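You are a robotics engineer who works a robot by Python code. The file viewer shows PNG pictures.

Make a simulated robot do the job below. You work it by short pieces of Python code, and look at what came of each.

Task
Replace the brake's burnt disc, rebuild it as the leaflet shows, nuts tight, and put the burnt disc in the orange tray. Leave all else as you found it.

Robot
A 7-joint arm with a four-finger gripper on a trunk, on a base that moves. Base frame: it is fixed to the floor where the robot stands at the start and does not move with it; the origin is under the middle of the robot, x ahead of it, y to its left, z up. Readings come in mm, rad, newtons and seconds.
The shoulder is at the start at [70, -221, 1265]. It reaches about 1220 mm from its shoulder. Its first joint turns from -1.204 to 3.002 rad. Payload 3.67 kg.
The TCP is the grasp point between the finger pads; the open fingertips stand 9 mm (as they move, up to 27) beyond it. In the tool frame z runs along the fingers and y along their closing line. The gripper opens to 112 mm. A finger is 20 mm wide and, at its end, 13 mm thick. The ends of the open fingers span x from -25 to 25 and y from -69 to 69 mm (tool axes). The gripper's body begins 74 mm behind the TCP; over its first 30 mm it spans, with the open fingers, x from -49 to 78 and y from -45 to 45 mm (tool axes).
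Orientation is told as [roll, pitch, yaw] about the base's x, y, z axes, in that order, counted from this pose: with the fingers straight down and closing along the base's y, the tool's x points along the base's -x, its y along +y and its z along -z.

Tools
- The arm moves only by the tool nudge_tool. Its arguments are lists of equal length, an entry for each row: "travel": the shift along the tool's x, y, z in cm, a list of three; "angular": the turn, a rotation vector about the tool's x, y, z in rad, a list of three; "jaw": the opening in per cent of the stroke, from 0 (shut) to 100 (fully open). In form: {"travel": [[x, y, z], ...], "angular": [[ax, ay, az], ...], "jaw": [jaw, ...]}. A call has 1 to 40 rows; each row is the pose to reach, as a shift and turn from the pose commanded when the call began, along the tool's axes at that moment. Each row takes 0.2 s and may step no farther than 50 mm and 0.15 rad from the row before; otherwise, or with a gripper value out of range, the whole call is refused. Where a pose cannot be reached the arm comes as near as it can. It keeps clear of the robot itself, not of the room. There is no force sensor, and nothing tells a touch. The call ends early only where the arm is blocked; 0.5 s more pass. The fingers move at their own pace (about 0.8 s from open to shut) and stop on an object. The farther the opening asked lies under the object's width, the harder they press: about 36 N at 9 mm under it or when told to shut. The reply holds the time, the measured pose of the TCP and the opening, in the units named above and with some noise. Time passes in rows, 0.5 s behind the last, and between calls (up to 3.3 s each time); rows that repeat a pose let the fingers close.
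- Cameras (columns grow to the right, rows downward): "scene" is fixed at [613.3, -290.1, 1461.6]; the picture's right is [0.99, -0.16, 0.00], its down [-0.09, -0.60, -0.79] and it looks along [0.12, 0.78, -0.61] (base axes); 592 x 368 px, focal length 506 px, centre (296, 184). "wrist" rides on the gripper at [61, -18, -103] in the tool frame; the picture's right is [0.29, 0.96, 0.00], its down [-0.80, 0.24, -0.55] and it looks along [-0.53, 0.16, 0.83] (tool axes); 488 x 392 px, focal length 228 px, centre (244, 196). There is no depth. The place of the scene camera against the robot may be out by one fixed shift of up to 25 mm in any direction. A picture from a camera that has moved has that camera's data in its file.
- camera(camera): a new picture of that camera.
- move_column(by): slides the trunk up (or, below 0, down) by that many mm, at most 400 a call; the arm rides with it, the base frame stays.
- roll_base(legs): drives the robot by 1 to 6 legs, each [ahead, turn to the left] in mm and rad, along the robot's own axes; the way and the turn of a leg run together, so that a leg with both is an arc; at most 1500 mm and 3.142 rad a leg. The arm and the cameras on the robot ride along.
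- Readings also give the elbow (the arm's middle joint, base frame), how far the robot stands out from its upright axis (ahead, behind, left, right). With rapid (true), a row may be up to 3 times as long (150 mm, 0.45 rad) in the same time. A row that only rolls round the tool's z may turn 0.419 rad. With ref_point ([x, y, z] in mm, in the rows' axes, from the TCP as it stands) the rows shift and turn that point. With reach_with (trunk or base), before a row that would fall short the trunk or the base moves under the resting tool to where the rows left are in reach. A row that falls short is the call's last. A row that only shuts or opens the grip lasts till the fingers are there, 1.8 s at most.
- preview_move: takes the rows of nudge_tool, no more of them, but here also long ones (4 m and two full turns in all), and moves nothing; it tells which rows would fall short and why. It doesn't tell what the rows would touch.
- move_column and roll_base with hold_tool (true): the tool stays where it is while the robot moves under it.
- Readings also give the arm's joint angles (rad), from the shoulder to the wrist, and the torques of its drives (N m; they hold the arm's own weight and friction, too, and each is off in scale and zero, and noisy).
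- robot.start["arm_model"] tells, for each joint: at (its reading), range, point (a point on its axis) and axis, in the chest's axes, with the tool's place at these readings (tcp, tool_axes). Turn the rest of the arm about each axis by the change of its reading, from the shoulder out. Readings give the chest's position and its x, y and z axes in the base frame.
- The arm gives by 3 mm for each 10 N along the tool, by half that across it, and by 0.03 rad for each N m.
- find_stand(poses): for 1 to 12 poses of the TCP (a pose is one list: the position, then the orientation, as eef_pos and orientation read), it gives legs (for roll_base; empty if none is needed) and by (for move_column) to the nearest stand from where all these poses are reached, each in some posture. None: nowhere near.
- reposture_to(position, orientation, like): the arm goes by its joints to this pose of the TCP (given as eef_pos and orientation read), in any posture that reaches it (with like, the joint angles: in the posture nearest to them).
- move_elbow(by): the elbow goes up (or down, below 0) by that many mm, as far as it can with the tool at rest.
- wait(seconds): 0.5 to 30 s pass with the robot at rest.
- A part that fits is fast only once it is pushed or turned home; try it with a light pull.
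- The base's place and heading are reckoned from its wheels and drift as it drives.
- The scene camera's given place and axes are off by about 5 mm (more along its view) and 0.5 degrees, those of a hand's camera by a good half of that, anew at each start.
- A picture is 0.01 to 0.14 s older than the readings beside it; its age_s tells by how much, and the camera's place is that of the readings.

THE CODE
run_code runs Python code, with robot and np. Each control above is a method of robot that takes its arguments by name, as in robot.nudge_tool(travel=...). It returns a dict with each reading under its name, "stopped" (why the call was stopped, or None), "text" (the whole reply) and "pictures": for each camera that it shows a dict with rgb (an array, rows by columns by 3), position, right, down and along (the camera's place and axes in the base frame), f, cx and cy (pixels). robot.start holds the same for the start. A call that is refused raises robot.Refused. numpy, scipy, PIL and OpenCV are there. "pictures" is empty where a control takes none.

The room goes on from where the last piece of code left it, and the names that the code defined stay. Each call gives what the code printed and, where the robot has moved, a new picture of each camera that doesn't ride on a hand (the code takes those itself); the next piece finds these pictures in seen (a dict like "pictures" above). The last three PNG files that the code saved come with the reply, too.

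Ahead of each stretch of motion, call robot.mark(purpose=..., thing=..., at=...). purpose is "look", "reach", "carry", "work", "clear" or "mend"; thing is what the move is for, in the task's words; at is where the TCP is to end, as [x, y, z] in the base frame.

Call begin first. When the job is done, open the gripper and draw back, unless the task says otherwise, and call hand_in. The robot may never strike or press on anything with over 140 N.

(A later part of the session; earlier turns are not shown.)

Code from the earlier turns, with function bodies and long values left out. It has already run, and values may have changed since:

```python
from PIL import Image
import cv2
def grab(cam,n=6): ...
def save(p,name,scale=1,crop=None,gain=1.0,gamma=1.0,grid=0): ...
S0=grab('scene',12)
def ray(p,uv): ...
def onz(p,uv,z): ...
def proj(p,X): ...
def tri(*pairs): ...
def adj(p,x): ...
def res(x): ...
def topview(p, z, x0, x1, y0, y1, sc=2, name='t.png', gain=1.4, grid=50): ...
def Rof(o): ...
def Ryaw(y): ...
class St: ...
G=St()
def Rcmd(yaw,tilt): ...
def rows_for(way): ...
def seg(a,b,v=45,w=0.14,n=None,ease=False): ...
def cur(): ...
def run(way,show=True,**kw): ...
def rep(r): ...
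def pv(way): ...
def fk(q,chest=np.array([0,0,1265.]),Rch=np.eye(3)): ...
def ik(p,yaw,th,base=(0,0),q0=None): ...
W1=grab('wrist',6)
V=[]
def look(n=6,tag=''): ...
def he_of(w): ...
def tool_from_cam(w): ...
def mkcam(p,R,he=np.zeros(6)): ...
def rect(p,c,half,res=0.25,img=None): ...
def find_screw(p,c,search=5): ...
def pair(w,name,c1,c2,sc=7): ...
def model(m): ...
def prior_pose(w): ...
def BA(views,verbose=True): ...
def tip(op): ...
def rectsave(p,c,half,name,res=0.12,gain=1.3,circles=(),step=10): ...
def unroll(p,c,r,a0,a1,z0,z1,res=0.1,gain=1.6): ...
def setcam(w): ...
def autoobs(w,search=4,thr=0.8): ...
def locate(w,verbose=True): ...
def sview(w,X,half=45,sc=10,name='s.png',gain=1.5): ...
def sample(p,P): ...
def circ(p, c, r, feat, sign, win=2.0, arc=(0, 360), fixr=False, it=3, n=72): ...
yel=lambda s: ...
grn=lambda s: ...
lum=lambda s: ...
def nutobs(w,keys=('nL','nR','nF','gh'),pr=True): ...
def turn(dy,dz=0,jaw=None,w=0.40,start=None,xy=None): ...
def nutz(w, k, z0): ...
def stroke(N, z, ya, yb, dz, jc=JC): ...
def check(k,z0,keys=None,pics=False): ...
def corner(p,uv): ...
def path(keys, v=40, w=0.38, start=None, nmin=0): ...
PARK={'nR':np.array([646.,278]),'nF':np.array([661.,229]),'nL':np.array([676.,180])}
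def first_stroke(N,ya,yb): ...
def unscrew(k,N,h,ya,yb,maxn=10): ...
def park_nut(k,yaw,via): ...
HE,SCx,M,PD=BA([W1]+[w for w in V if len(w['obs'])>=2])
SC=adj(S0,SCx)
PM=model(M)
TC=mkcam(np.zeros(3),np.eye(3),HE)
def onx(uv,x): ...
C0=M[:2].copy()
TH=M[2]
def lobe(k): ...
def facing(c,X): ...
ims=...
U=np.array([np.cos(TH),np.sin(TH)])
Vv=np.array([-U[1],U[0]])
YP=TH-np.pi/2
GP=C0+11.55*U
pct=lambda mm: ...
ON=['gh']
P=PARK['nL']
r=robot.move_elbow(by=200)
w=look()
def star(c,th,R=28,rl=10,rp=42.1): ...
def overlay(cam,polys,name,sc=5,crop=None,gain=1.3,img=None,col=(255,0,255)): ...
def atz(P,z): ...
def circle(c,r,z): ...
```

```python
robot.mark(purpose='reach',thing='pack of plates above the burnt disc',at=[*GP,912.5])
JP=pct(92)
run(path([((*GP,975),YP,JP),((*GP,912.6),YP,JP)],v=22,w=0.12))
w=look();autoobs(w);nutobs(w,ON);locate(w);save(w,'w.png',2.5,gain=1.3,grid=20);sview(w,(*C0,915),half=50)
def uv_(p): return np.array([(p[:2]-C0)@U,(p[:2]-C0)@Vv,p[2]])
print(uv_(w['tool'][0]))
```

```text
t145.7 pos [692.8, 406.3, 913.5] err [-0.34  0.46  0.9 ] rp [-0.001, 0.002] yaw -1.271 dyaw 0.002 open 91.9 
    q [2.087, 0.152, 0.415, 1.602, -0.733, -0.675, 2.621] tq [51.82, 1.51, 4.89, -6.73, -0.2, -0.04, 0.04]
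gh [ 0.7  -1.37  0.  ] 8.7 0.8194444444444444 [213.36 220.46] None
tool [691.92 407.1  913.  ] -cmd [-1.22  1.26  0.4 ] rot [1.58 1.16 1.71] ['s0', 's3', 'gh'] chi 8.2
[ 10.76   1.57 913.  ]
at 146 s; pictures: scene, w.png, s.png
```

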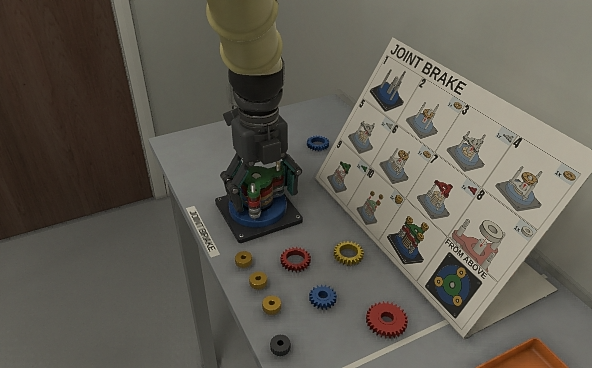

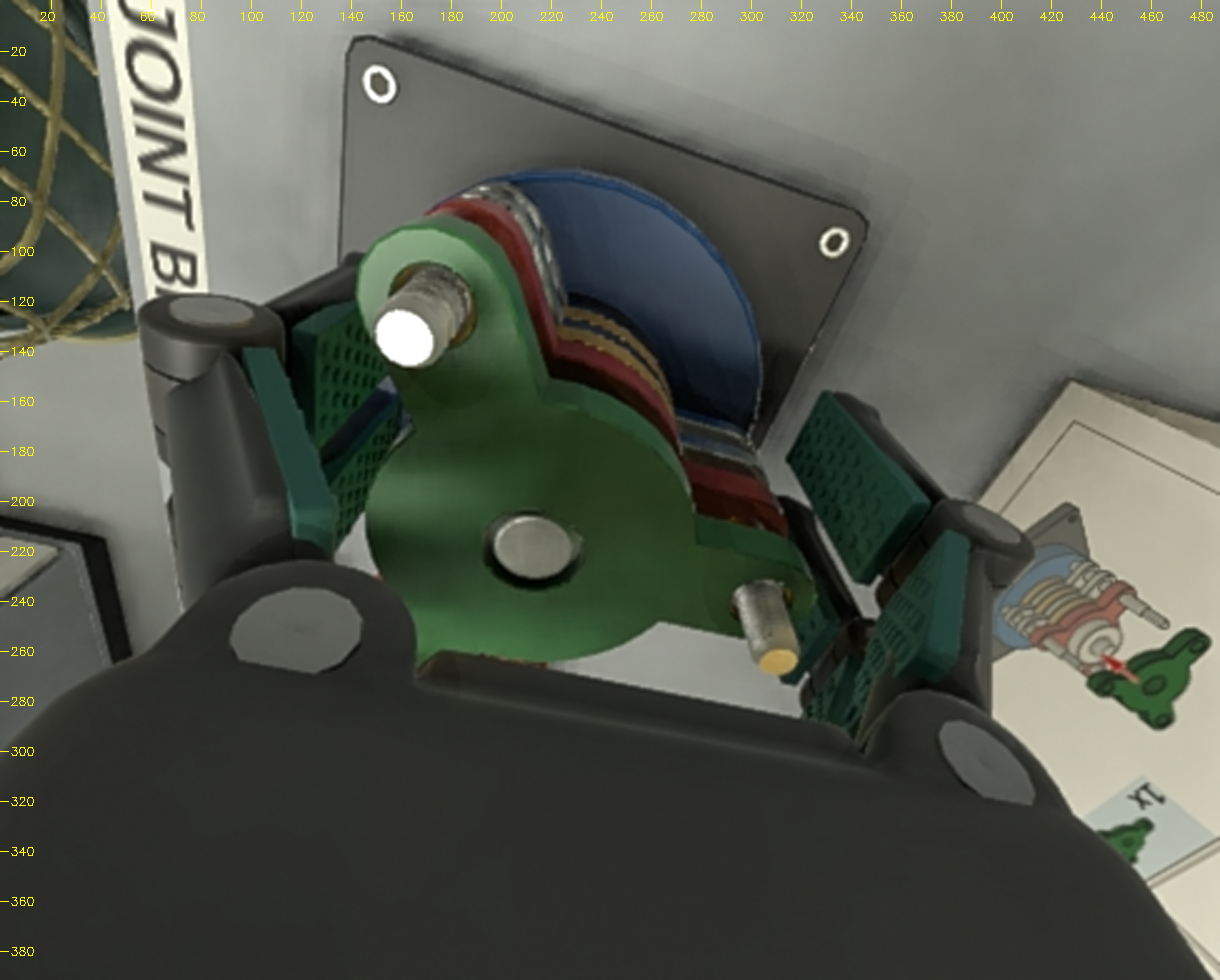

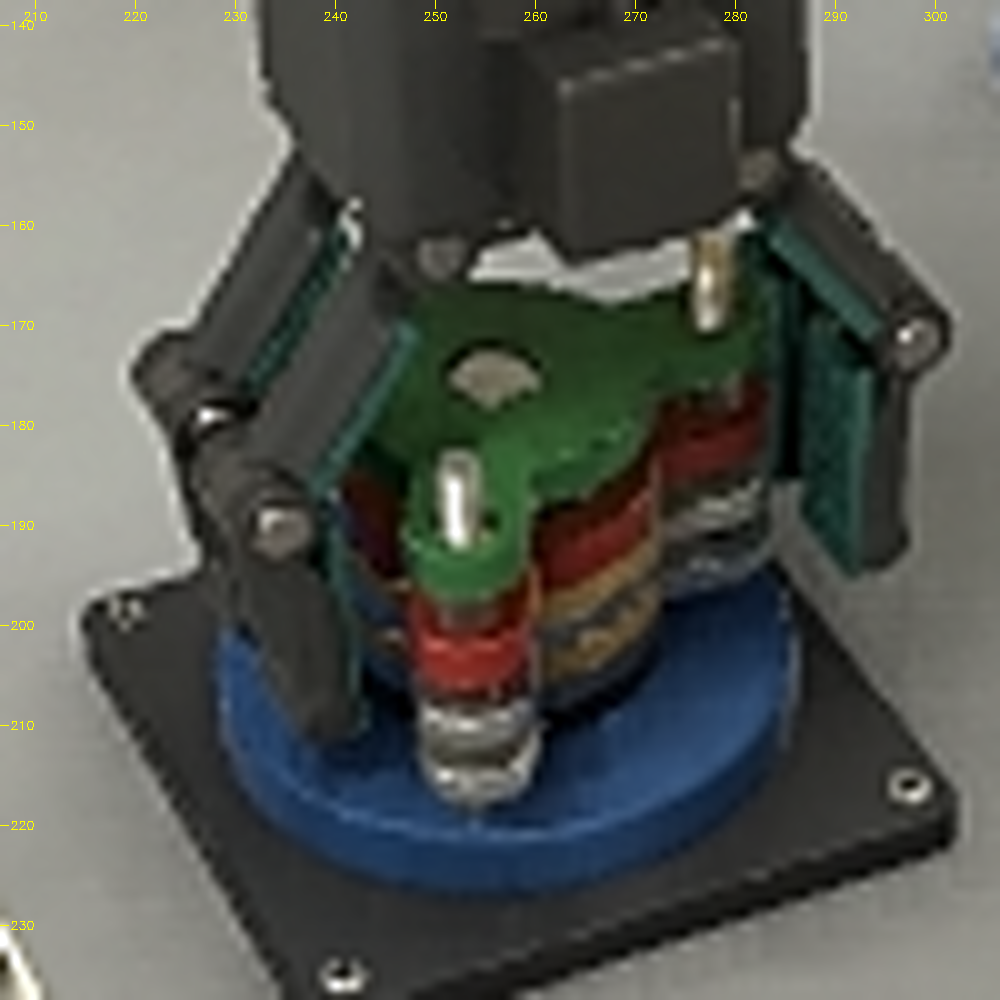

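```python
for k in 'FLR': PM['t'+k]=np.r_[lobe(k),957.0]
def studobs(w,keys='FLR',pr=True):
    c=w.get('cam') or setcam(w)
    for k in keys:
        a=circ(c,PM['t'+k],3.0,lum,-1,win=1.5)
        if a is not None:
            if pr: print(k,a[0]-PM['t'+k],round(a[1],2),a[2])
            if a[2]>0.8: w['obs']['t'+k]=tuple(proj(c,a[0]))
w['obs'].pop('gh');locate(w);print(uv_(w['tool'][0]))
studobs(w,'FL');studobs(V[-2])
print(tri((w['cam'],w['obs']['tL']),(V[-2]['cam'],V[-2]['obs']['tL'])),PM['tL'])
overlay(w['cam'],[atz(star(C0,TH),z) for z in (943.3,926.3,896.3,890.3)]+[circle(lobe(k),3,957) for k in 'FLR'],'o.png',6,(130,60,350,280),gain=1.8)
def fingers(p,R,op):
    t=tip(op);o=[]
    for s in(-1,1):
        for a,b in((5,25),(-25,-5)): o.append(p+np.array([[a,s*op/2,t],[b,s*op/2,t],[b,s*op/2,t-45],[a,s*op/2,t-45]])@R.T)
    return o
overlay(SC,fingers(*w['tool'],92.5)+[atz(star(C0,TH),z) for z in (943.3,890.3)],'s.png',12,(215,150,305,230),gain=1.8,img=w['scene']);
```

```text
tool [691.96 407.06 913.3 ] -cmd [-1.17  1.22  0.7 ] rot [1.92 1.49 1.73] ['s0', 's3'] chi 2.2
[ 10.79   1.51 913.3 ]
F [-0.22 -0.04  0.  ] 3.06 0.7361111111111112
L [ 0.1  -0.09  0.  ] 3.08 1.0
F [-0.34  0.14  0.  ] 2.93 0.6805555555555556
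L [ 0.14 -0.02  0.  ] 3.1 1.0
R [-0.06  0.38  0.  ] 2.98 1.0
(array([651.3 , 431.15, 957.24]), [array([0., 0.]), array([-0., -0.])]) [651.16 431.13 957.  ]
at 146 s; pictures: o.png, s.png
```

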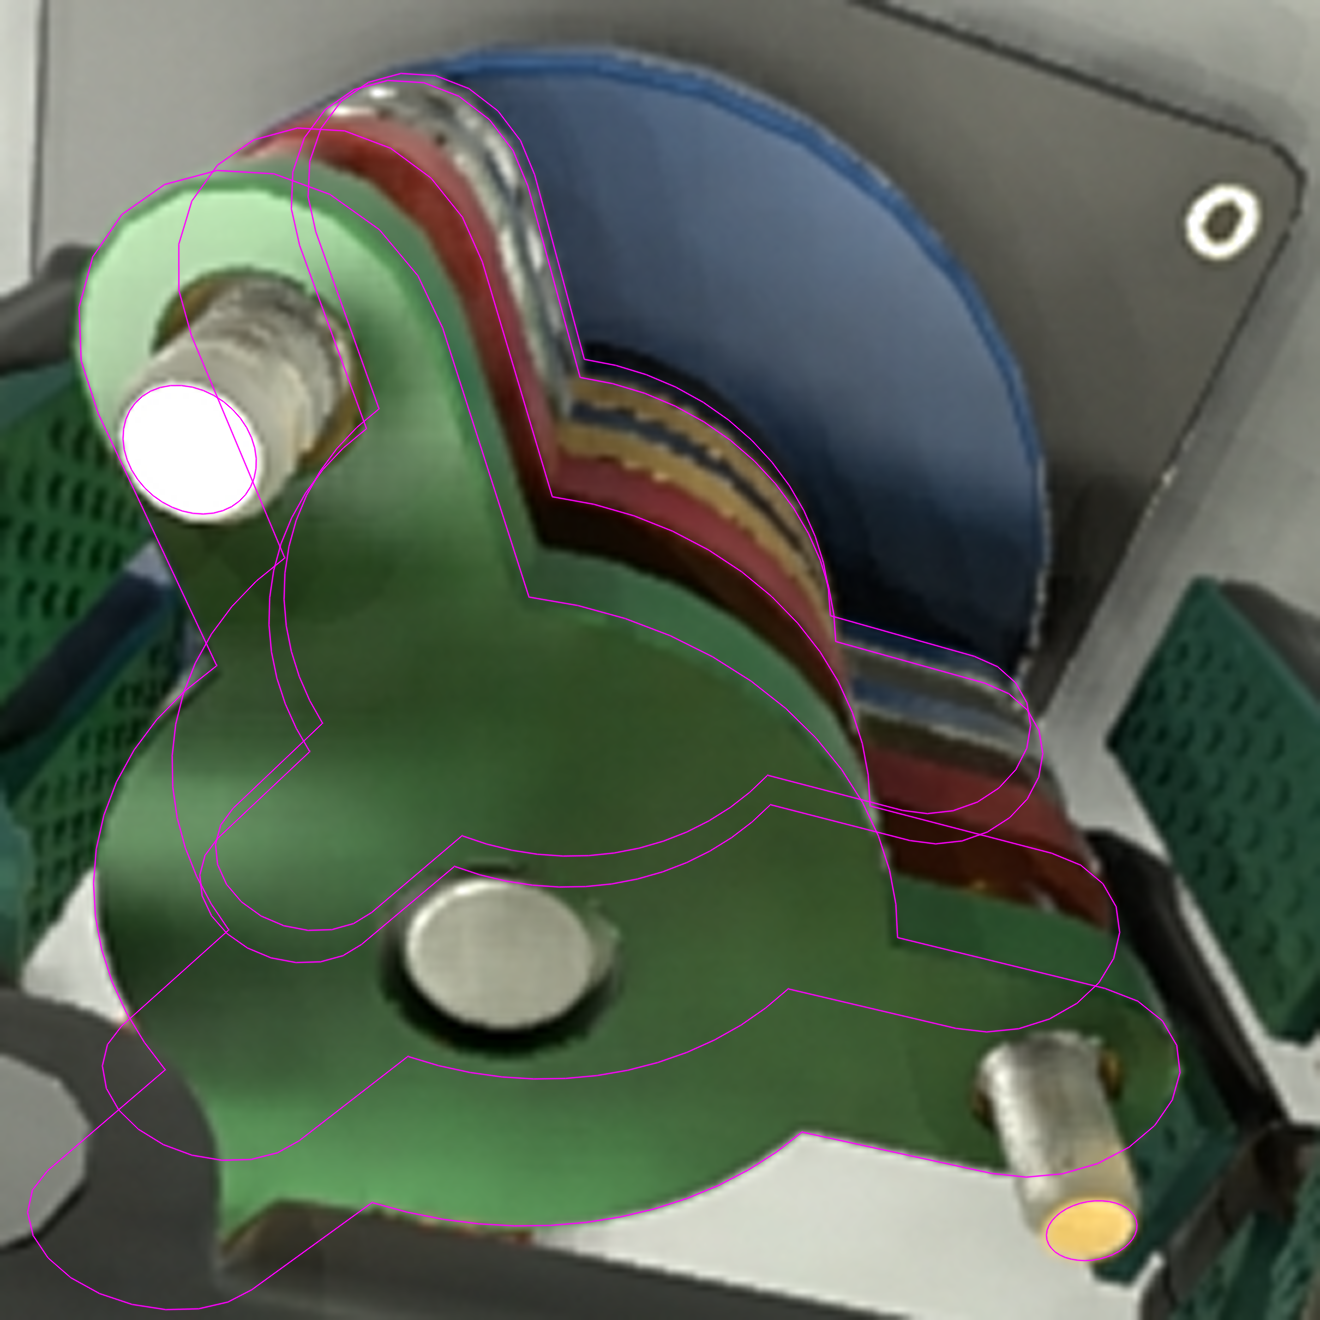

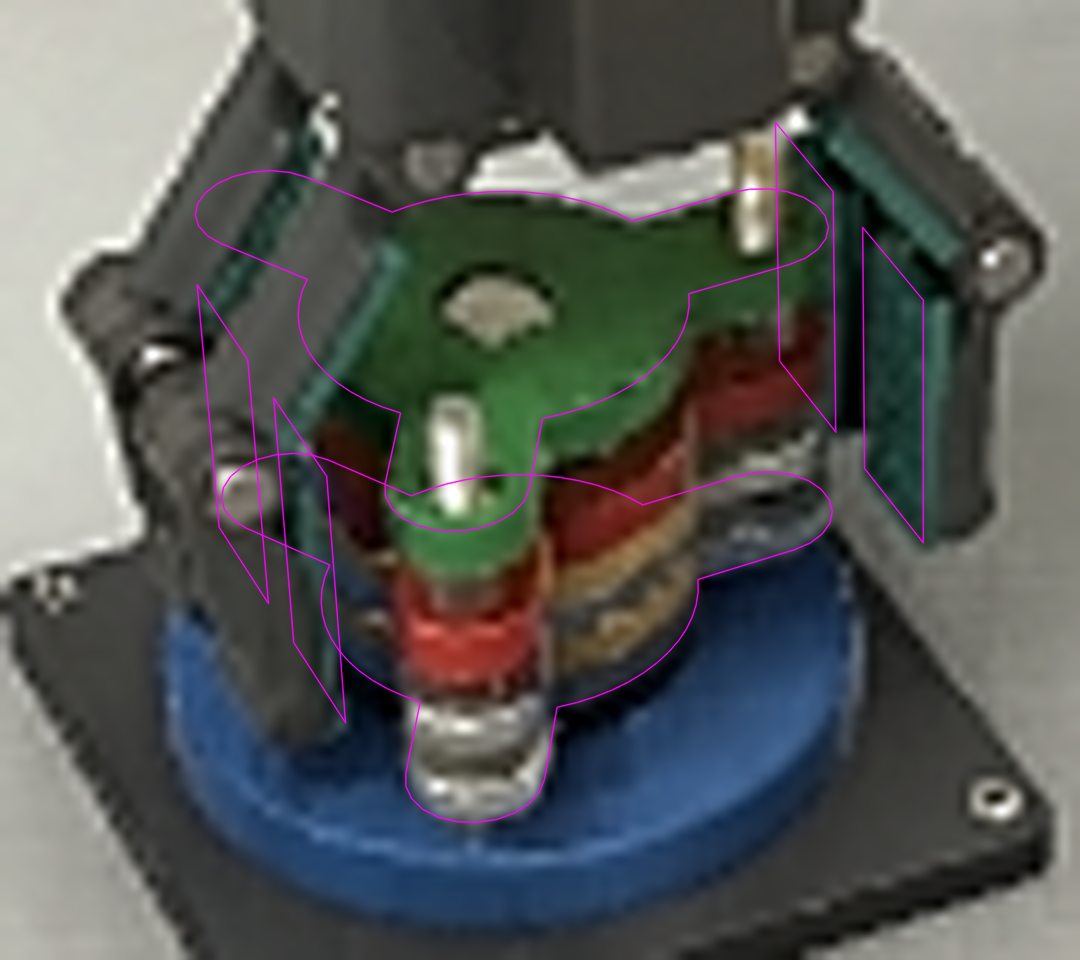

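```python
for k in 'FLR': PM['t'+k][2]=957.2
JG=pct(64)
p=G.p+np.r_[0.5*U-1.5*Vv,-1.0]
run([(p,YP,pct(87)),(p,YP,pct(82)),(p,YP,JG)])
def pk(ks='L',pics=True,X=None):
    w=look();autoobs(w);studobs(w,ks,False);locate(w);print('   uvz',uv_(w['tool'][0]))
    if pics: save(w,'w.png',2.5,gain=1.4,grid=20);sview(w,X if X is not None else (*C0,w['tool'][0][2]),half=55,gain=1.8)
    return w
w=pk();WG=w
```

```text
t147.1 pos [693.9, 406.0, 912.6] err [-0.16  1.45  1.  ] rp [0.001, 0.002] yaw -1.271 dyaw 0.002 open 77.4 
    q [2.087, 0.155, 0.414, 1.602, -0.733, -0.674, 2.62] tq [49.75, 1.78, 3.61, -7.65, -0.14, -0.09, -0.04]
tool [693.04 405.87 912.83] -cmd [-1.02  1.32  1.23] rot [ 2.25 -0.23  2.16] ['s0', 's3', 'tL'] chi 2.7
   uvz [ 11.47   0.06 912.83]
at 147 s; pictures: scene, w.png, s.png
```

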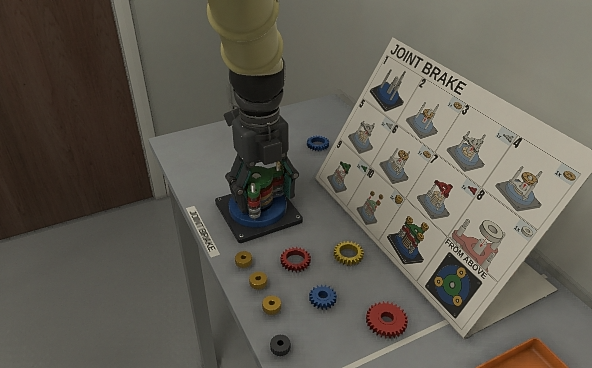

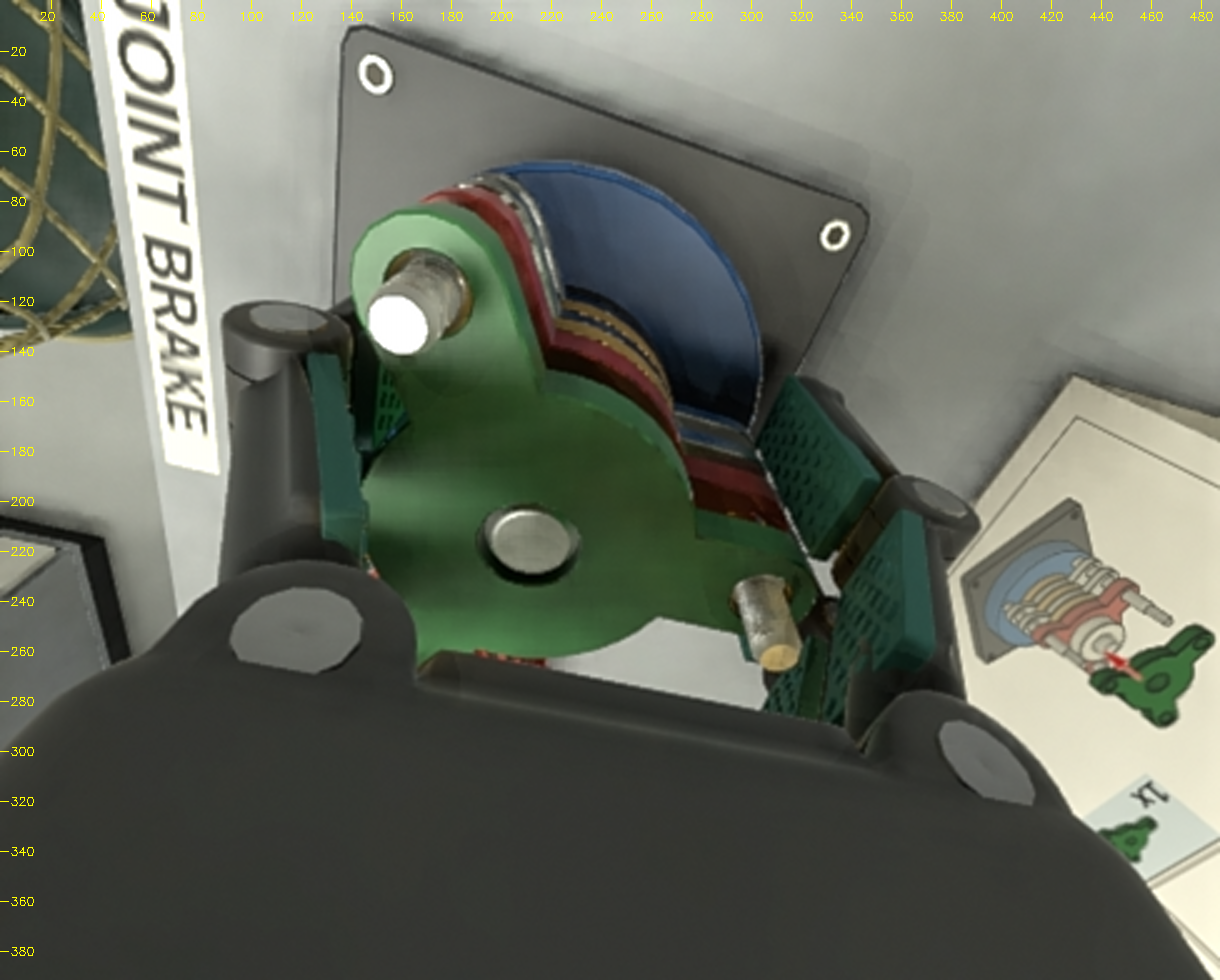

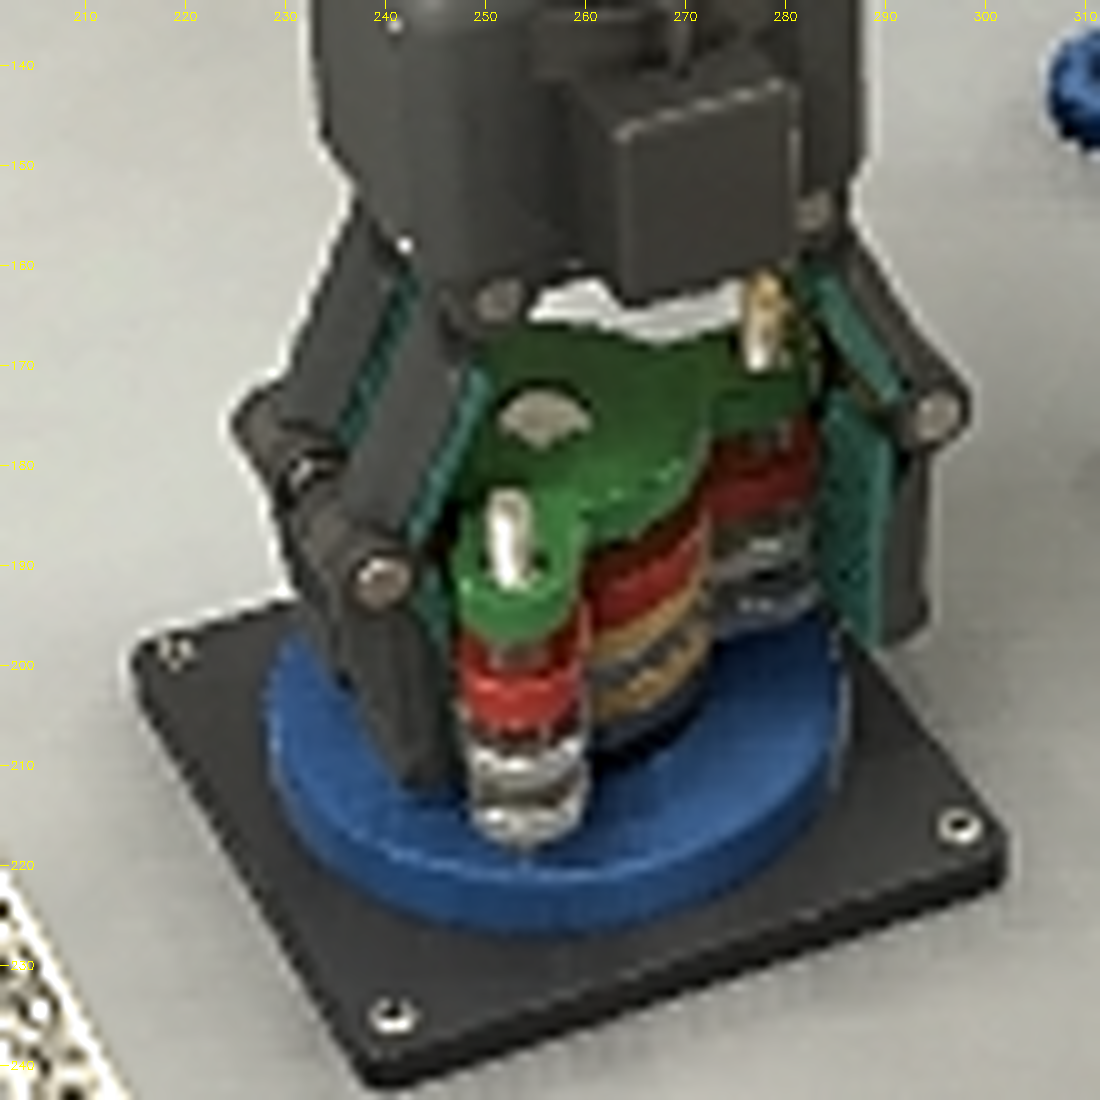

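```python
robot.mark(purpose='carry',thing='pack of plates',at=[584,530,888])
q=np.array([693.4,405.3])
run([((*q,915),YP,JG),((*q,920),YP,JG),((*q,926),YP,JG)])
w=pk()
```

```text
t148.0 pos [694.1, 405.6, 923.0] err [ 0.7  0.3 -3. ] rp [0.001, 0.003] yaw -1.271 dyaw 0.001 open 77.4 
    q [2.105, 0.157, 0.414, 1.609, -0.724, -0.682, 2.613] tq [55.42, 2.48, 6.19, -10.2, -0.29, -0.35, -0.15]
tool [693.51 405.71 923.7 ] -cmd [ 0.11  0.41 -2.3 ] rot [ 3.93 -0.74  0.69] ['s0', 's3', 'tL'] chi 5.0
   uvz [ 11.86  -0.23 923.7 ]
at 148 s; pictures: scene, w.png, s.png
```

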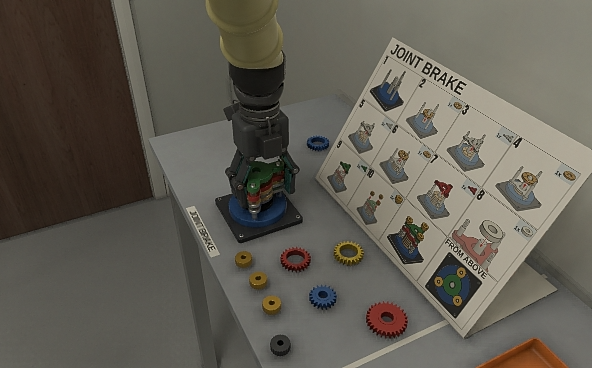

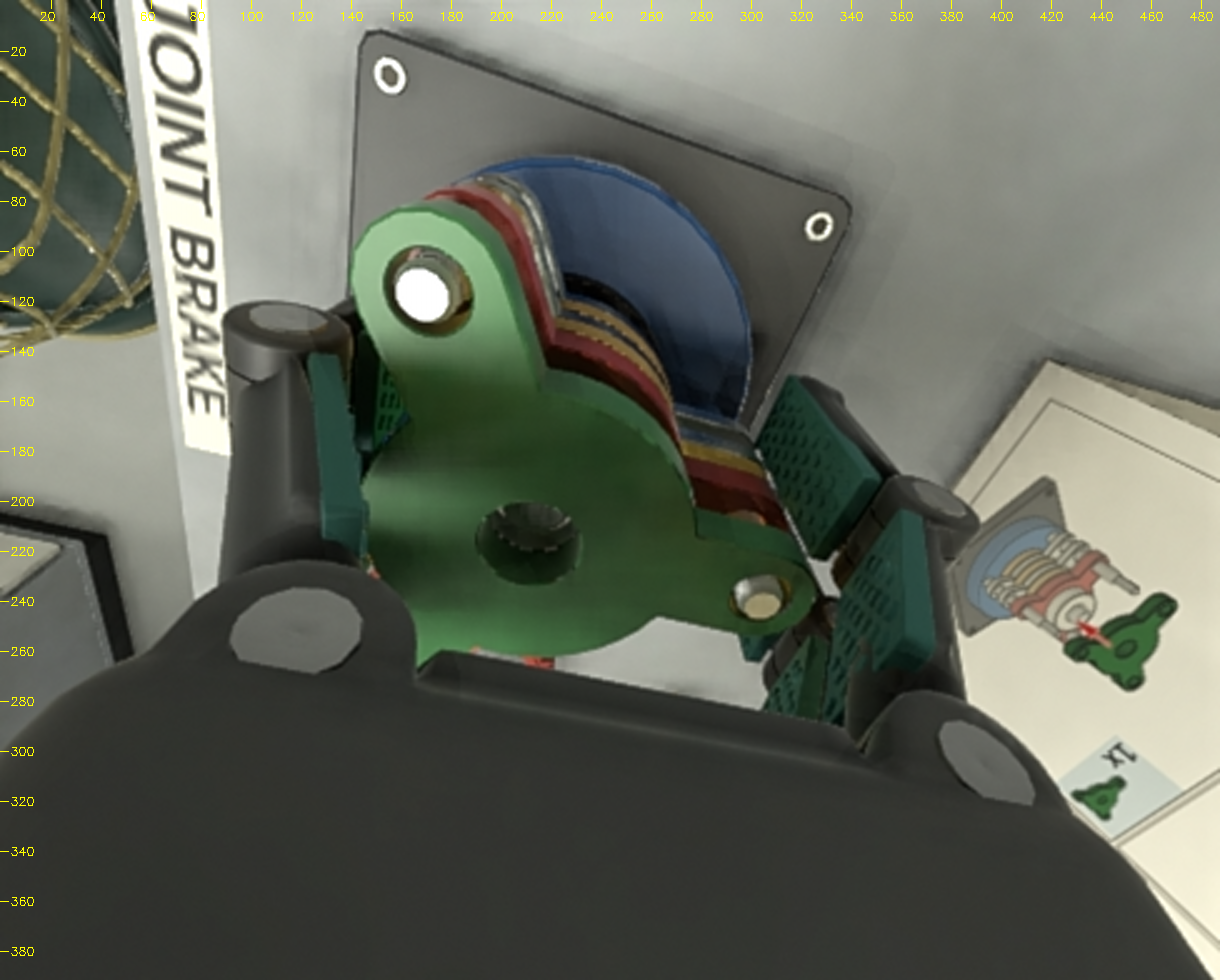

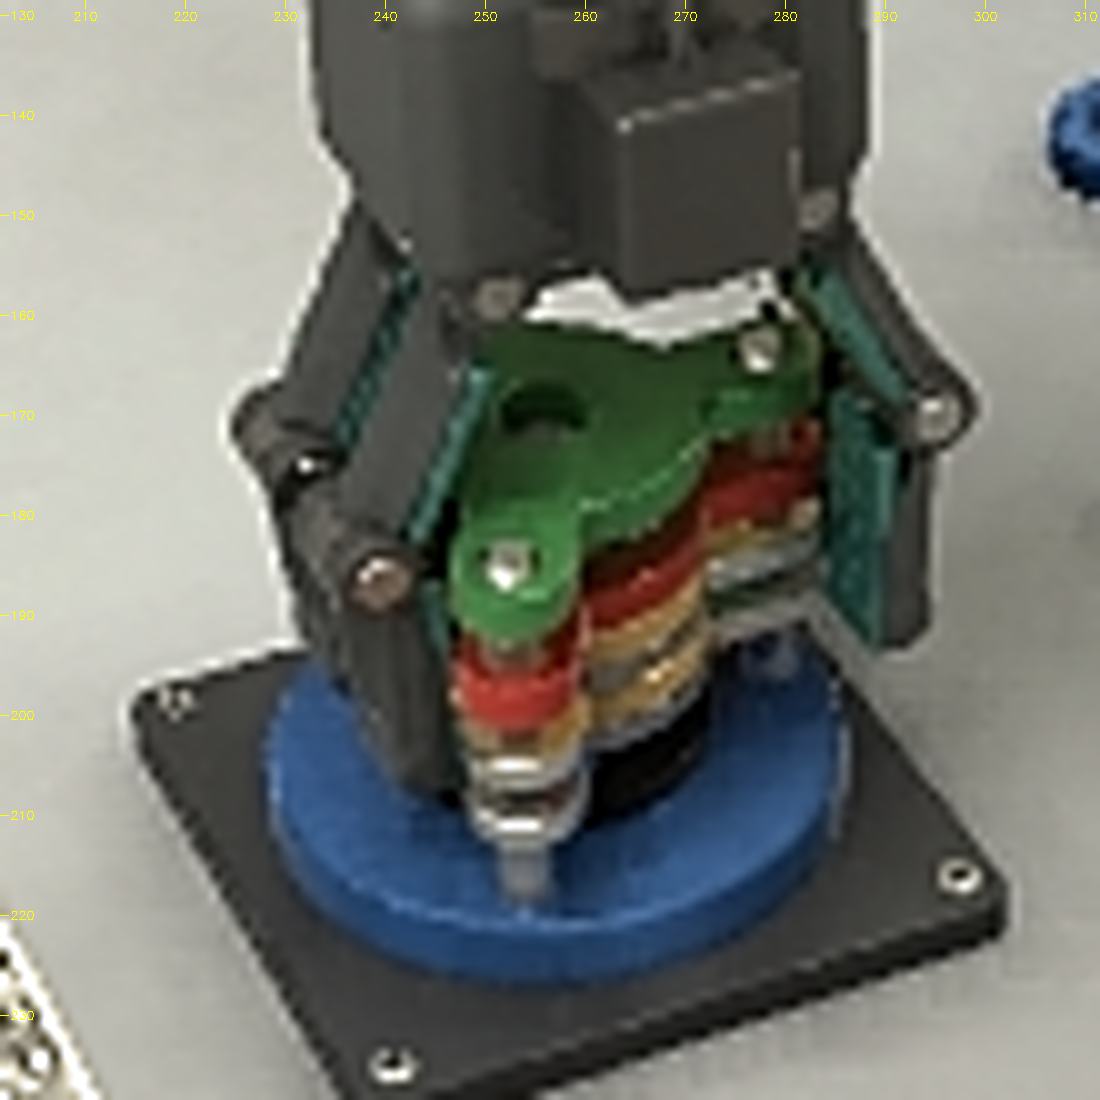

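```python
q=np.array([693.1,405.3])
run([((*q,z),YP,JG) for z in (932,941,951,961,969,973)])
w=pk('')
d=np.abs(w['rgb']-WG['rgb']).mean(2)
a=save(WG,'a.png',4,(130,60,350,280),gain=1.7);b=save(w,'a.png',4,(130,60,350,280),gain=1.7);Image.fromarray(np.hstack([a,b])).save('w.png')
sview(w,(*C0,940),half=60,gain=1.8,name='a.png');
```

```text
t149.8 pos [694.0, 405.6, 972.8] err [ 0.9  0.3 -0.2] rp [0.001, 0.002] yaw -1.271 dyaw 0.002 open 77.4 
    q [2.171, 0.176, 0.438, 1.627, -0.705, -0.744, 2.601] tq [55.86, 1.37, 6.99, -10.55, -0.11, -0.14, 0.0]
tool [693.67 406.54 972.98] -cmd [ 0.57  1.24 -0.02] rot [ 1.73 -0.27  2.11] ['s0', 's3'] chi 1.2
   uvz [ 12.27   0.52 972.98]
at 150 s; pictures: scene, s.png, w.png, a.png
```

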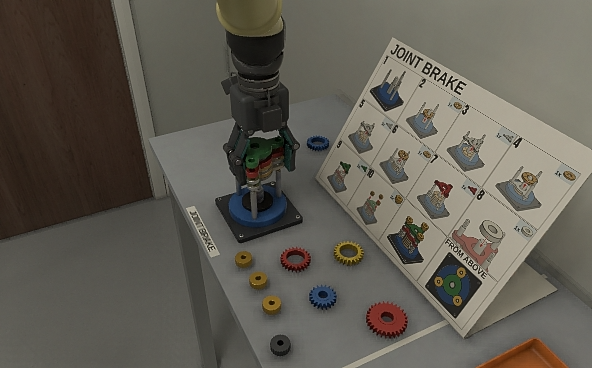

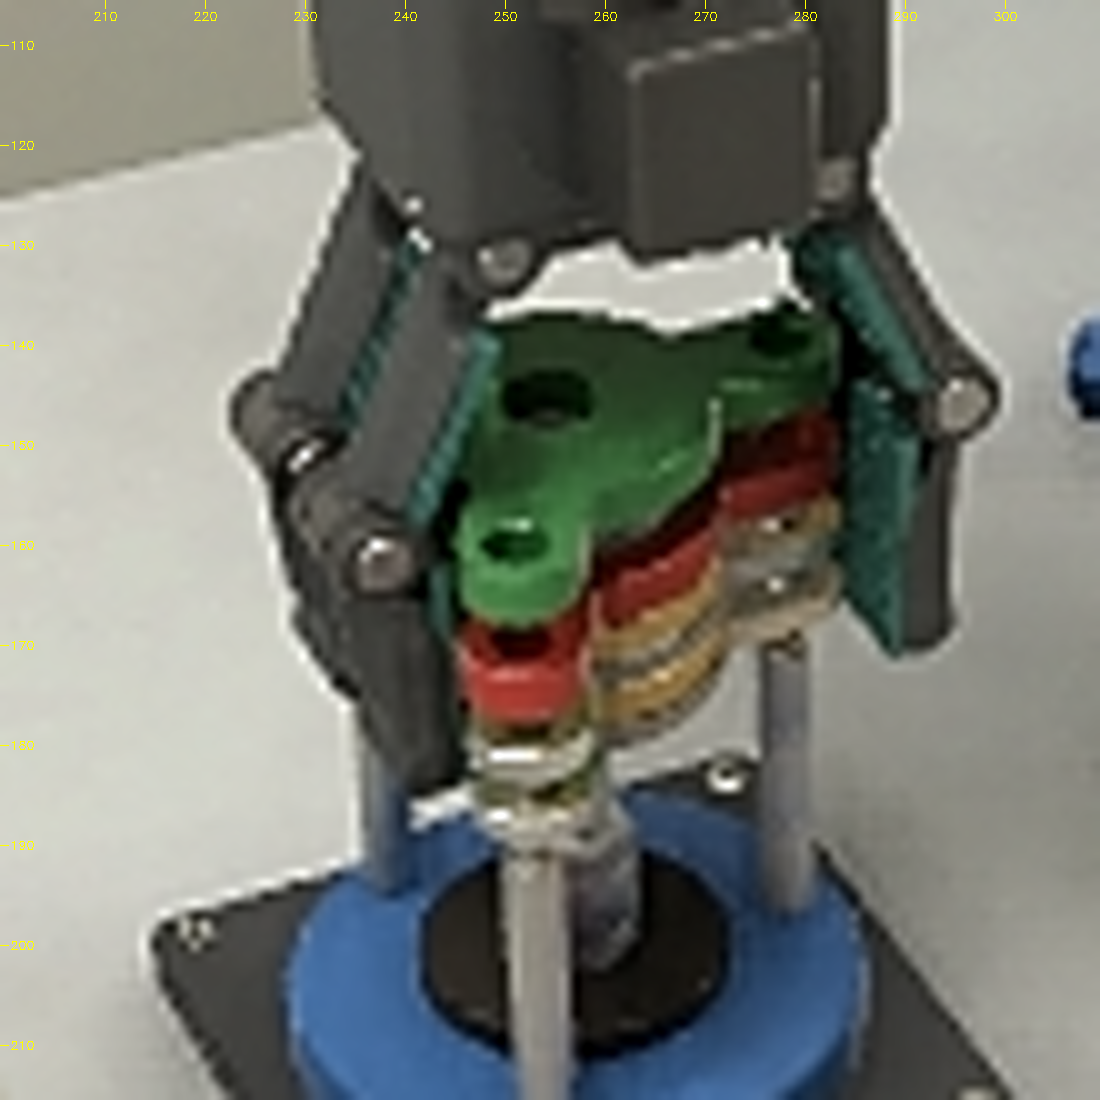

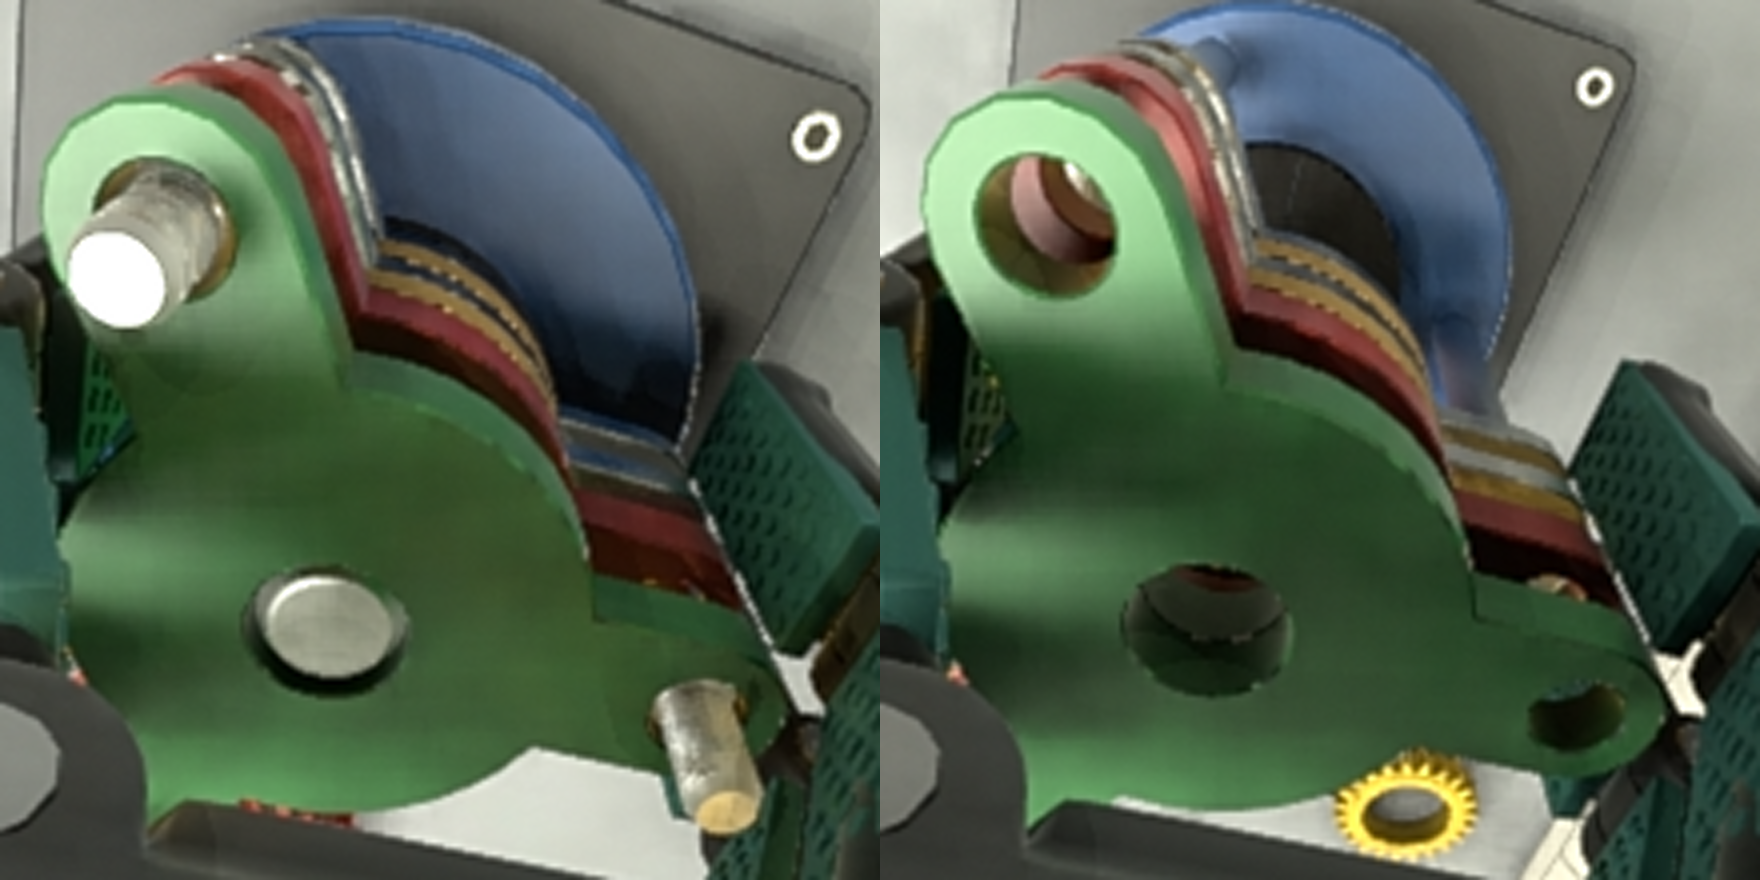

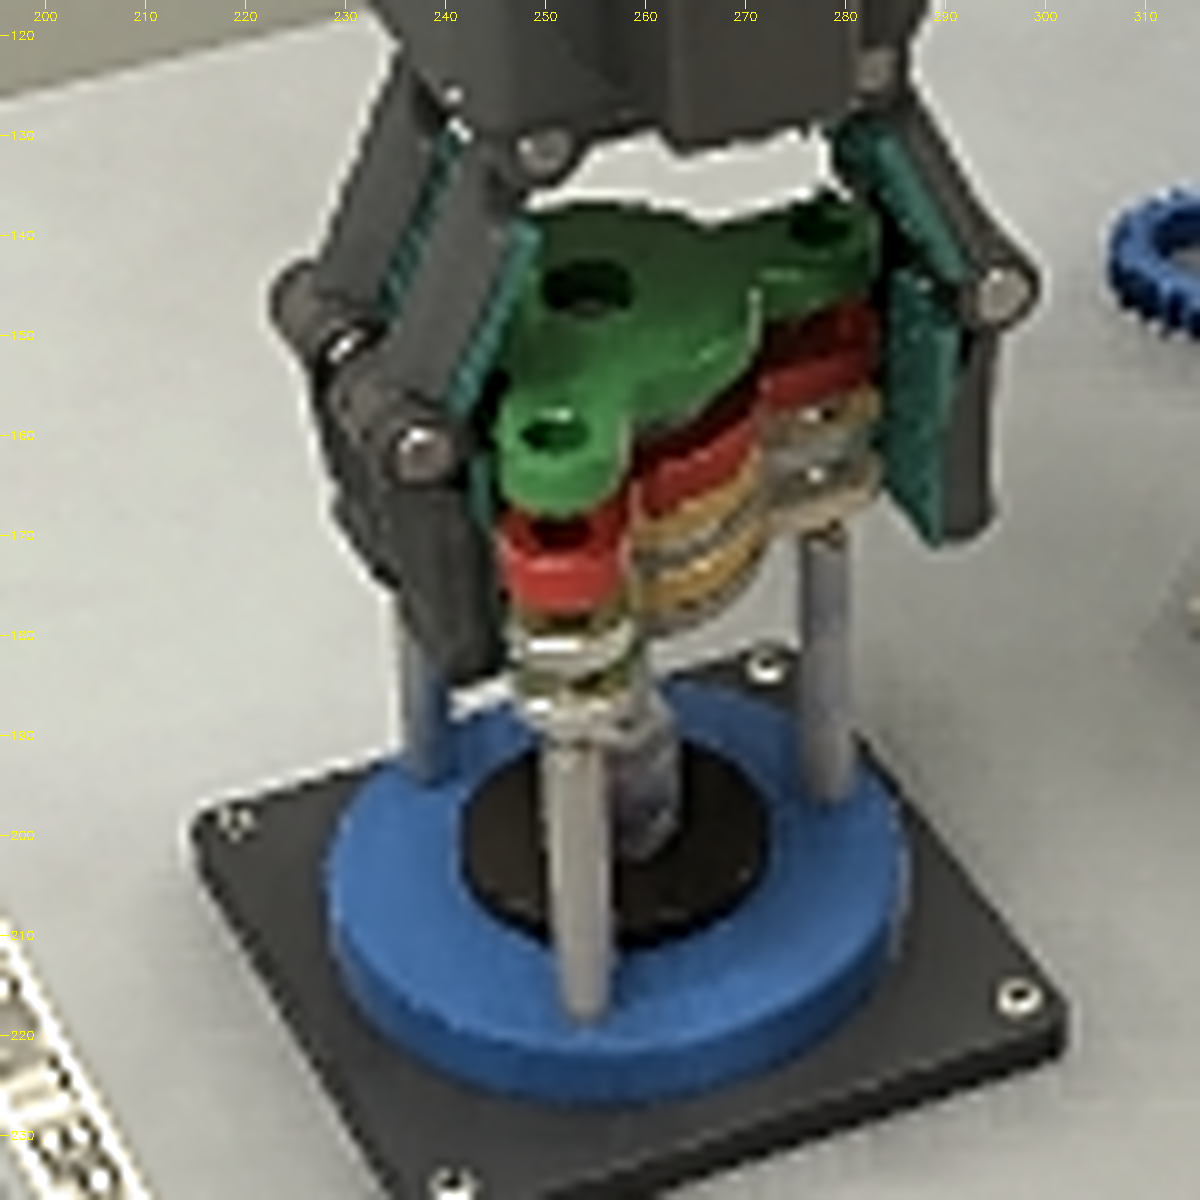

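```python
PK=C0-10*U+150*Vv
robot.mark(purpose='carry',thing='pack of plates',at=[*PK,882])
way=[((*q,978),YP,JG),((*q,986),YP,JG)]
way+=path([((*q,997),YP,JG),((*(q*.8+PK*.2),1002),YP,JG),((*(q*.2+PK*.8),995),YP,JG),((*PK,950),YP,JG),((*PK,889),YP,JG)],v=20,start=way[-1])
print(np.array([x[0] for x in way]))
run(way)
w=pk('',X=(*PK,890))
```

```text
[[ 693.1   405.3   978.  ]
 [ 693.1   405.3   986.  ]
 [ 693.1   405.3   995.82]
 [ 687.5   417.18 1000.91]
 [ 677.91  437.53 1001.98]
 [ 669.2   456.01 1001.49]
 [ 660.27  474.97 1000.39]
 [ 651.76  493.02  998.67]
 [ 644.33  508.79  996.36]
 [ 638.21  521.78  991.5 ]
 [ 632.26  534.39  975.88]
 [ 628.58  542.21  955.93]
 [ 628.3   542.81  937.96]
 [ 628.3   542.81  919.21]
 [ 628.3   542.81  899.34]
 [ 628.3   542.81  889.  ]]
t153.8 pos [627.6, 542.0, 887.6] err [-0.7  -0.81 -1.4 ] rp [-0.002, -0.002] yaw -1.271 dyaw 0.000 open 77.4 
    q [1.976, -0.049, 0.501, 1.375, -0.665, -0.763, 2.693] tq [58.06, 6.36, 7.14, -10.41, -0.11, -0.16, 0.04]
tool [627.29 542.62 888.76] -cmd [-1.   -0.18 -0.24] rot [-2.01  1.53 -0.14] [] chi 0.0
   uvz [-11.01 150.12 888.76]
at 154 s; pictures: scene, w.png, s.png
```

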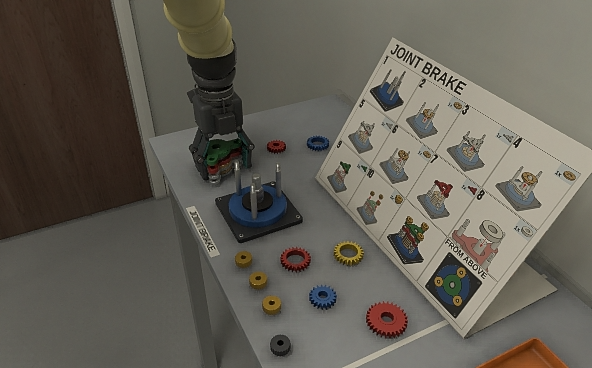

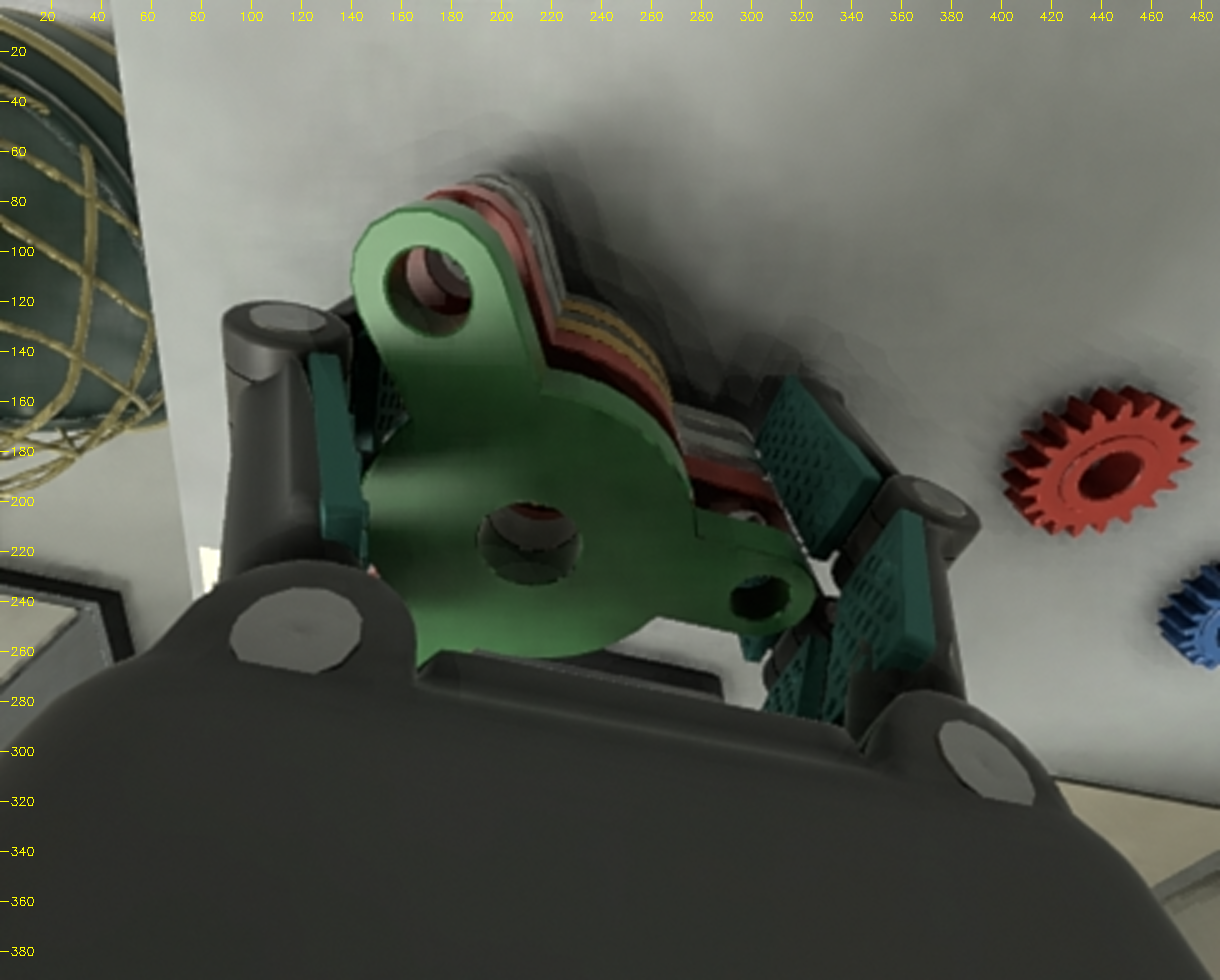

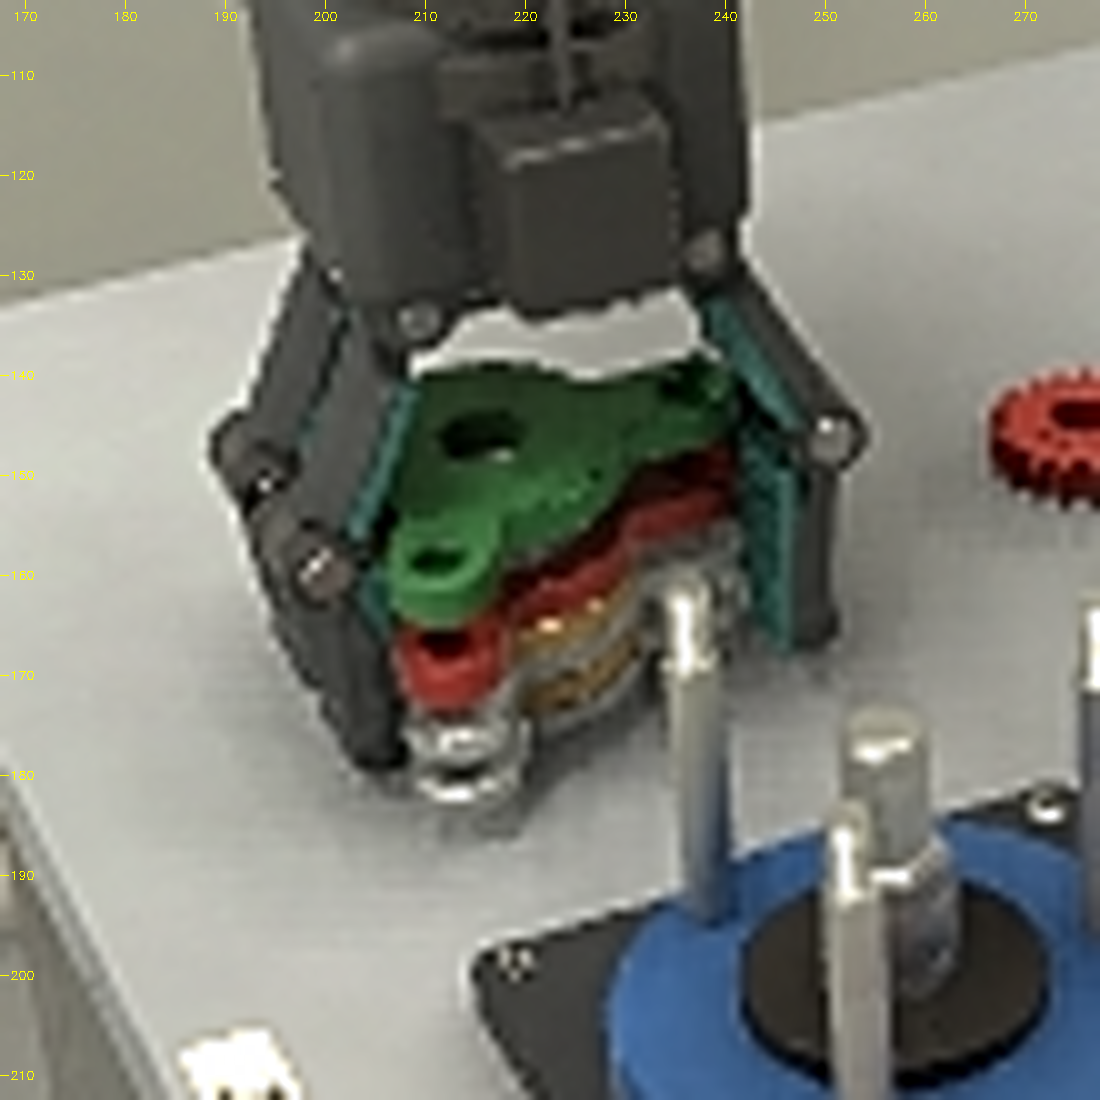

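```python
run([((*PK,885),YP,JG),((*PK,882.3),YP,JG),((*PK,880.8),YP,JG)])
wa=pk('',pics=False)
robot.mark(purpose='clear',thing='pack of plates',at=[*PK,975])
run([((*PK,880.8),YP,pct(71)),((*PK,880.8),YP,pct(76)),((*PK,880.8),YP,pct(81)),((*PK,881.5),YP,pct(92))])
wb=pk('',X=(*PK,890))
a=save(wa,'a.png',4,(130,60,350,280),gain=1.7);b=save(wb,'a.png',4,(130,60,350,280),gain=1.7);Image.fromarray(np.hstack([a,b])).save('a.png')
```

```text
t154.8 pos [628.0, 542.4, 881.8] err [-0.3  -0.41  1.  ] rp [0.0, 0.0] yaw -1.271 dyaw 0.000 open 77.4 
    q [1.967, -0.052, 0.496, 1.374, -0.663, -0.752, 2.693] tq [55.81, 6.85, 6.65, -9.42, 0.04, -0.34, -0.02]
tool [627.66 542.39 882.34] -cmd [-0.63 -0.42  1.54] rot [ 0.34 -0.1   1.23] [] chi 0.0
   uvz [-10.73 149.78 882.34]
t155.9 pos [627.5, 542.7, 881.1] err [-0.8  -0.11 -0.4 ] rp [0.0, 0.0] yaw -1.271 dyaw 0.000 open 92.3 
    q [1.967, -0.054, 0.494, 1.372, -0.66, -0.75, 2.69] tq [54.05, 5.77, 5.04, -8.35, -0.15, -0.11, -0.1]
tool [627.86 542.3  881.62] -cmd [-0.44 -0.5   0.12] rot [0.35 0.43 0.29] [] chi 0.0
   uvz [-10.57 149.65 881.62]
at 156 s; pictures: scene, w.png, s.png, a.png
```

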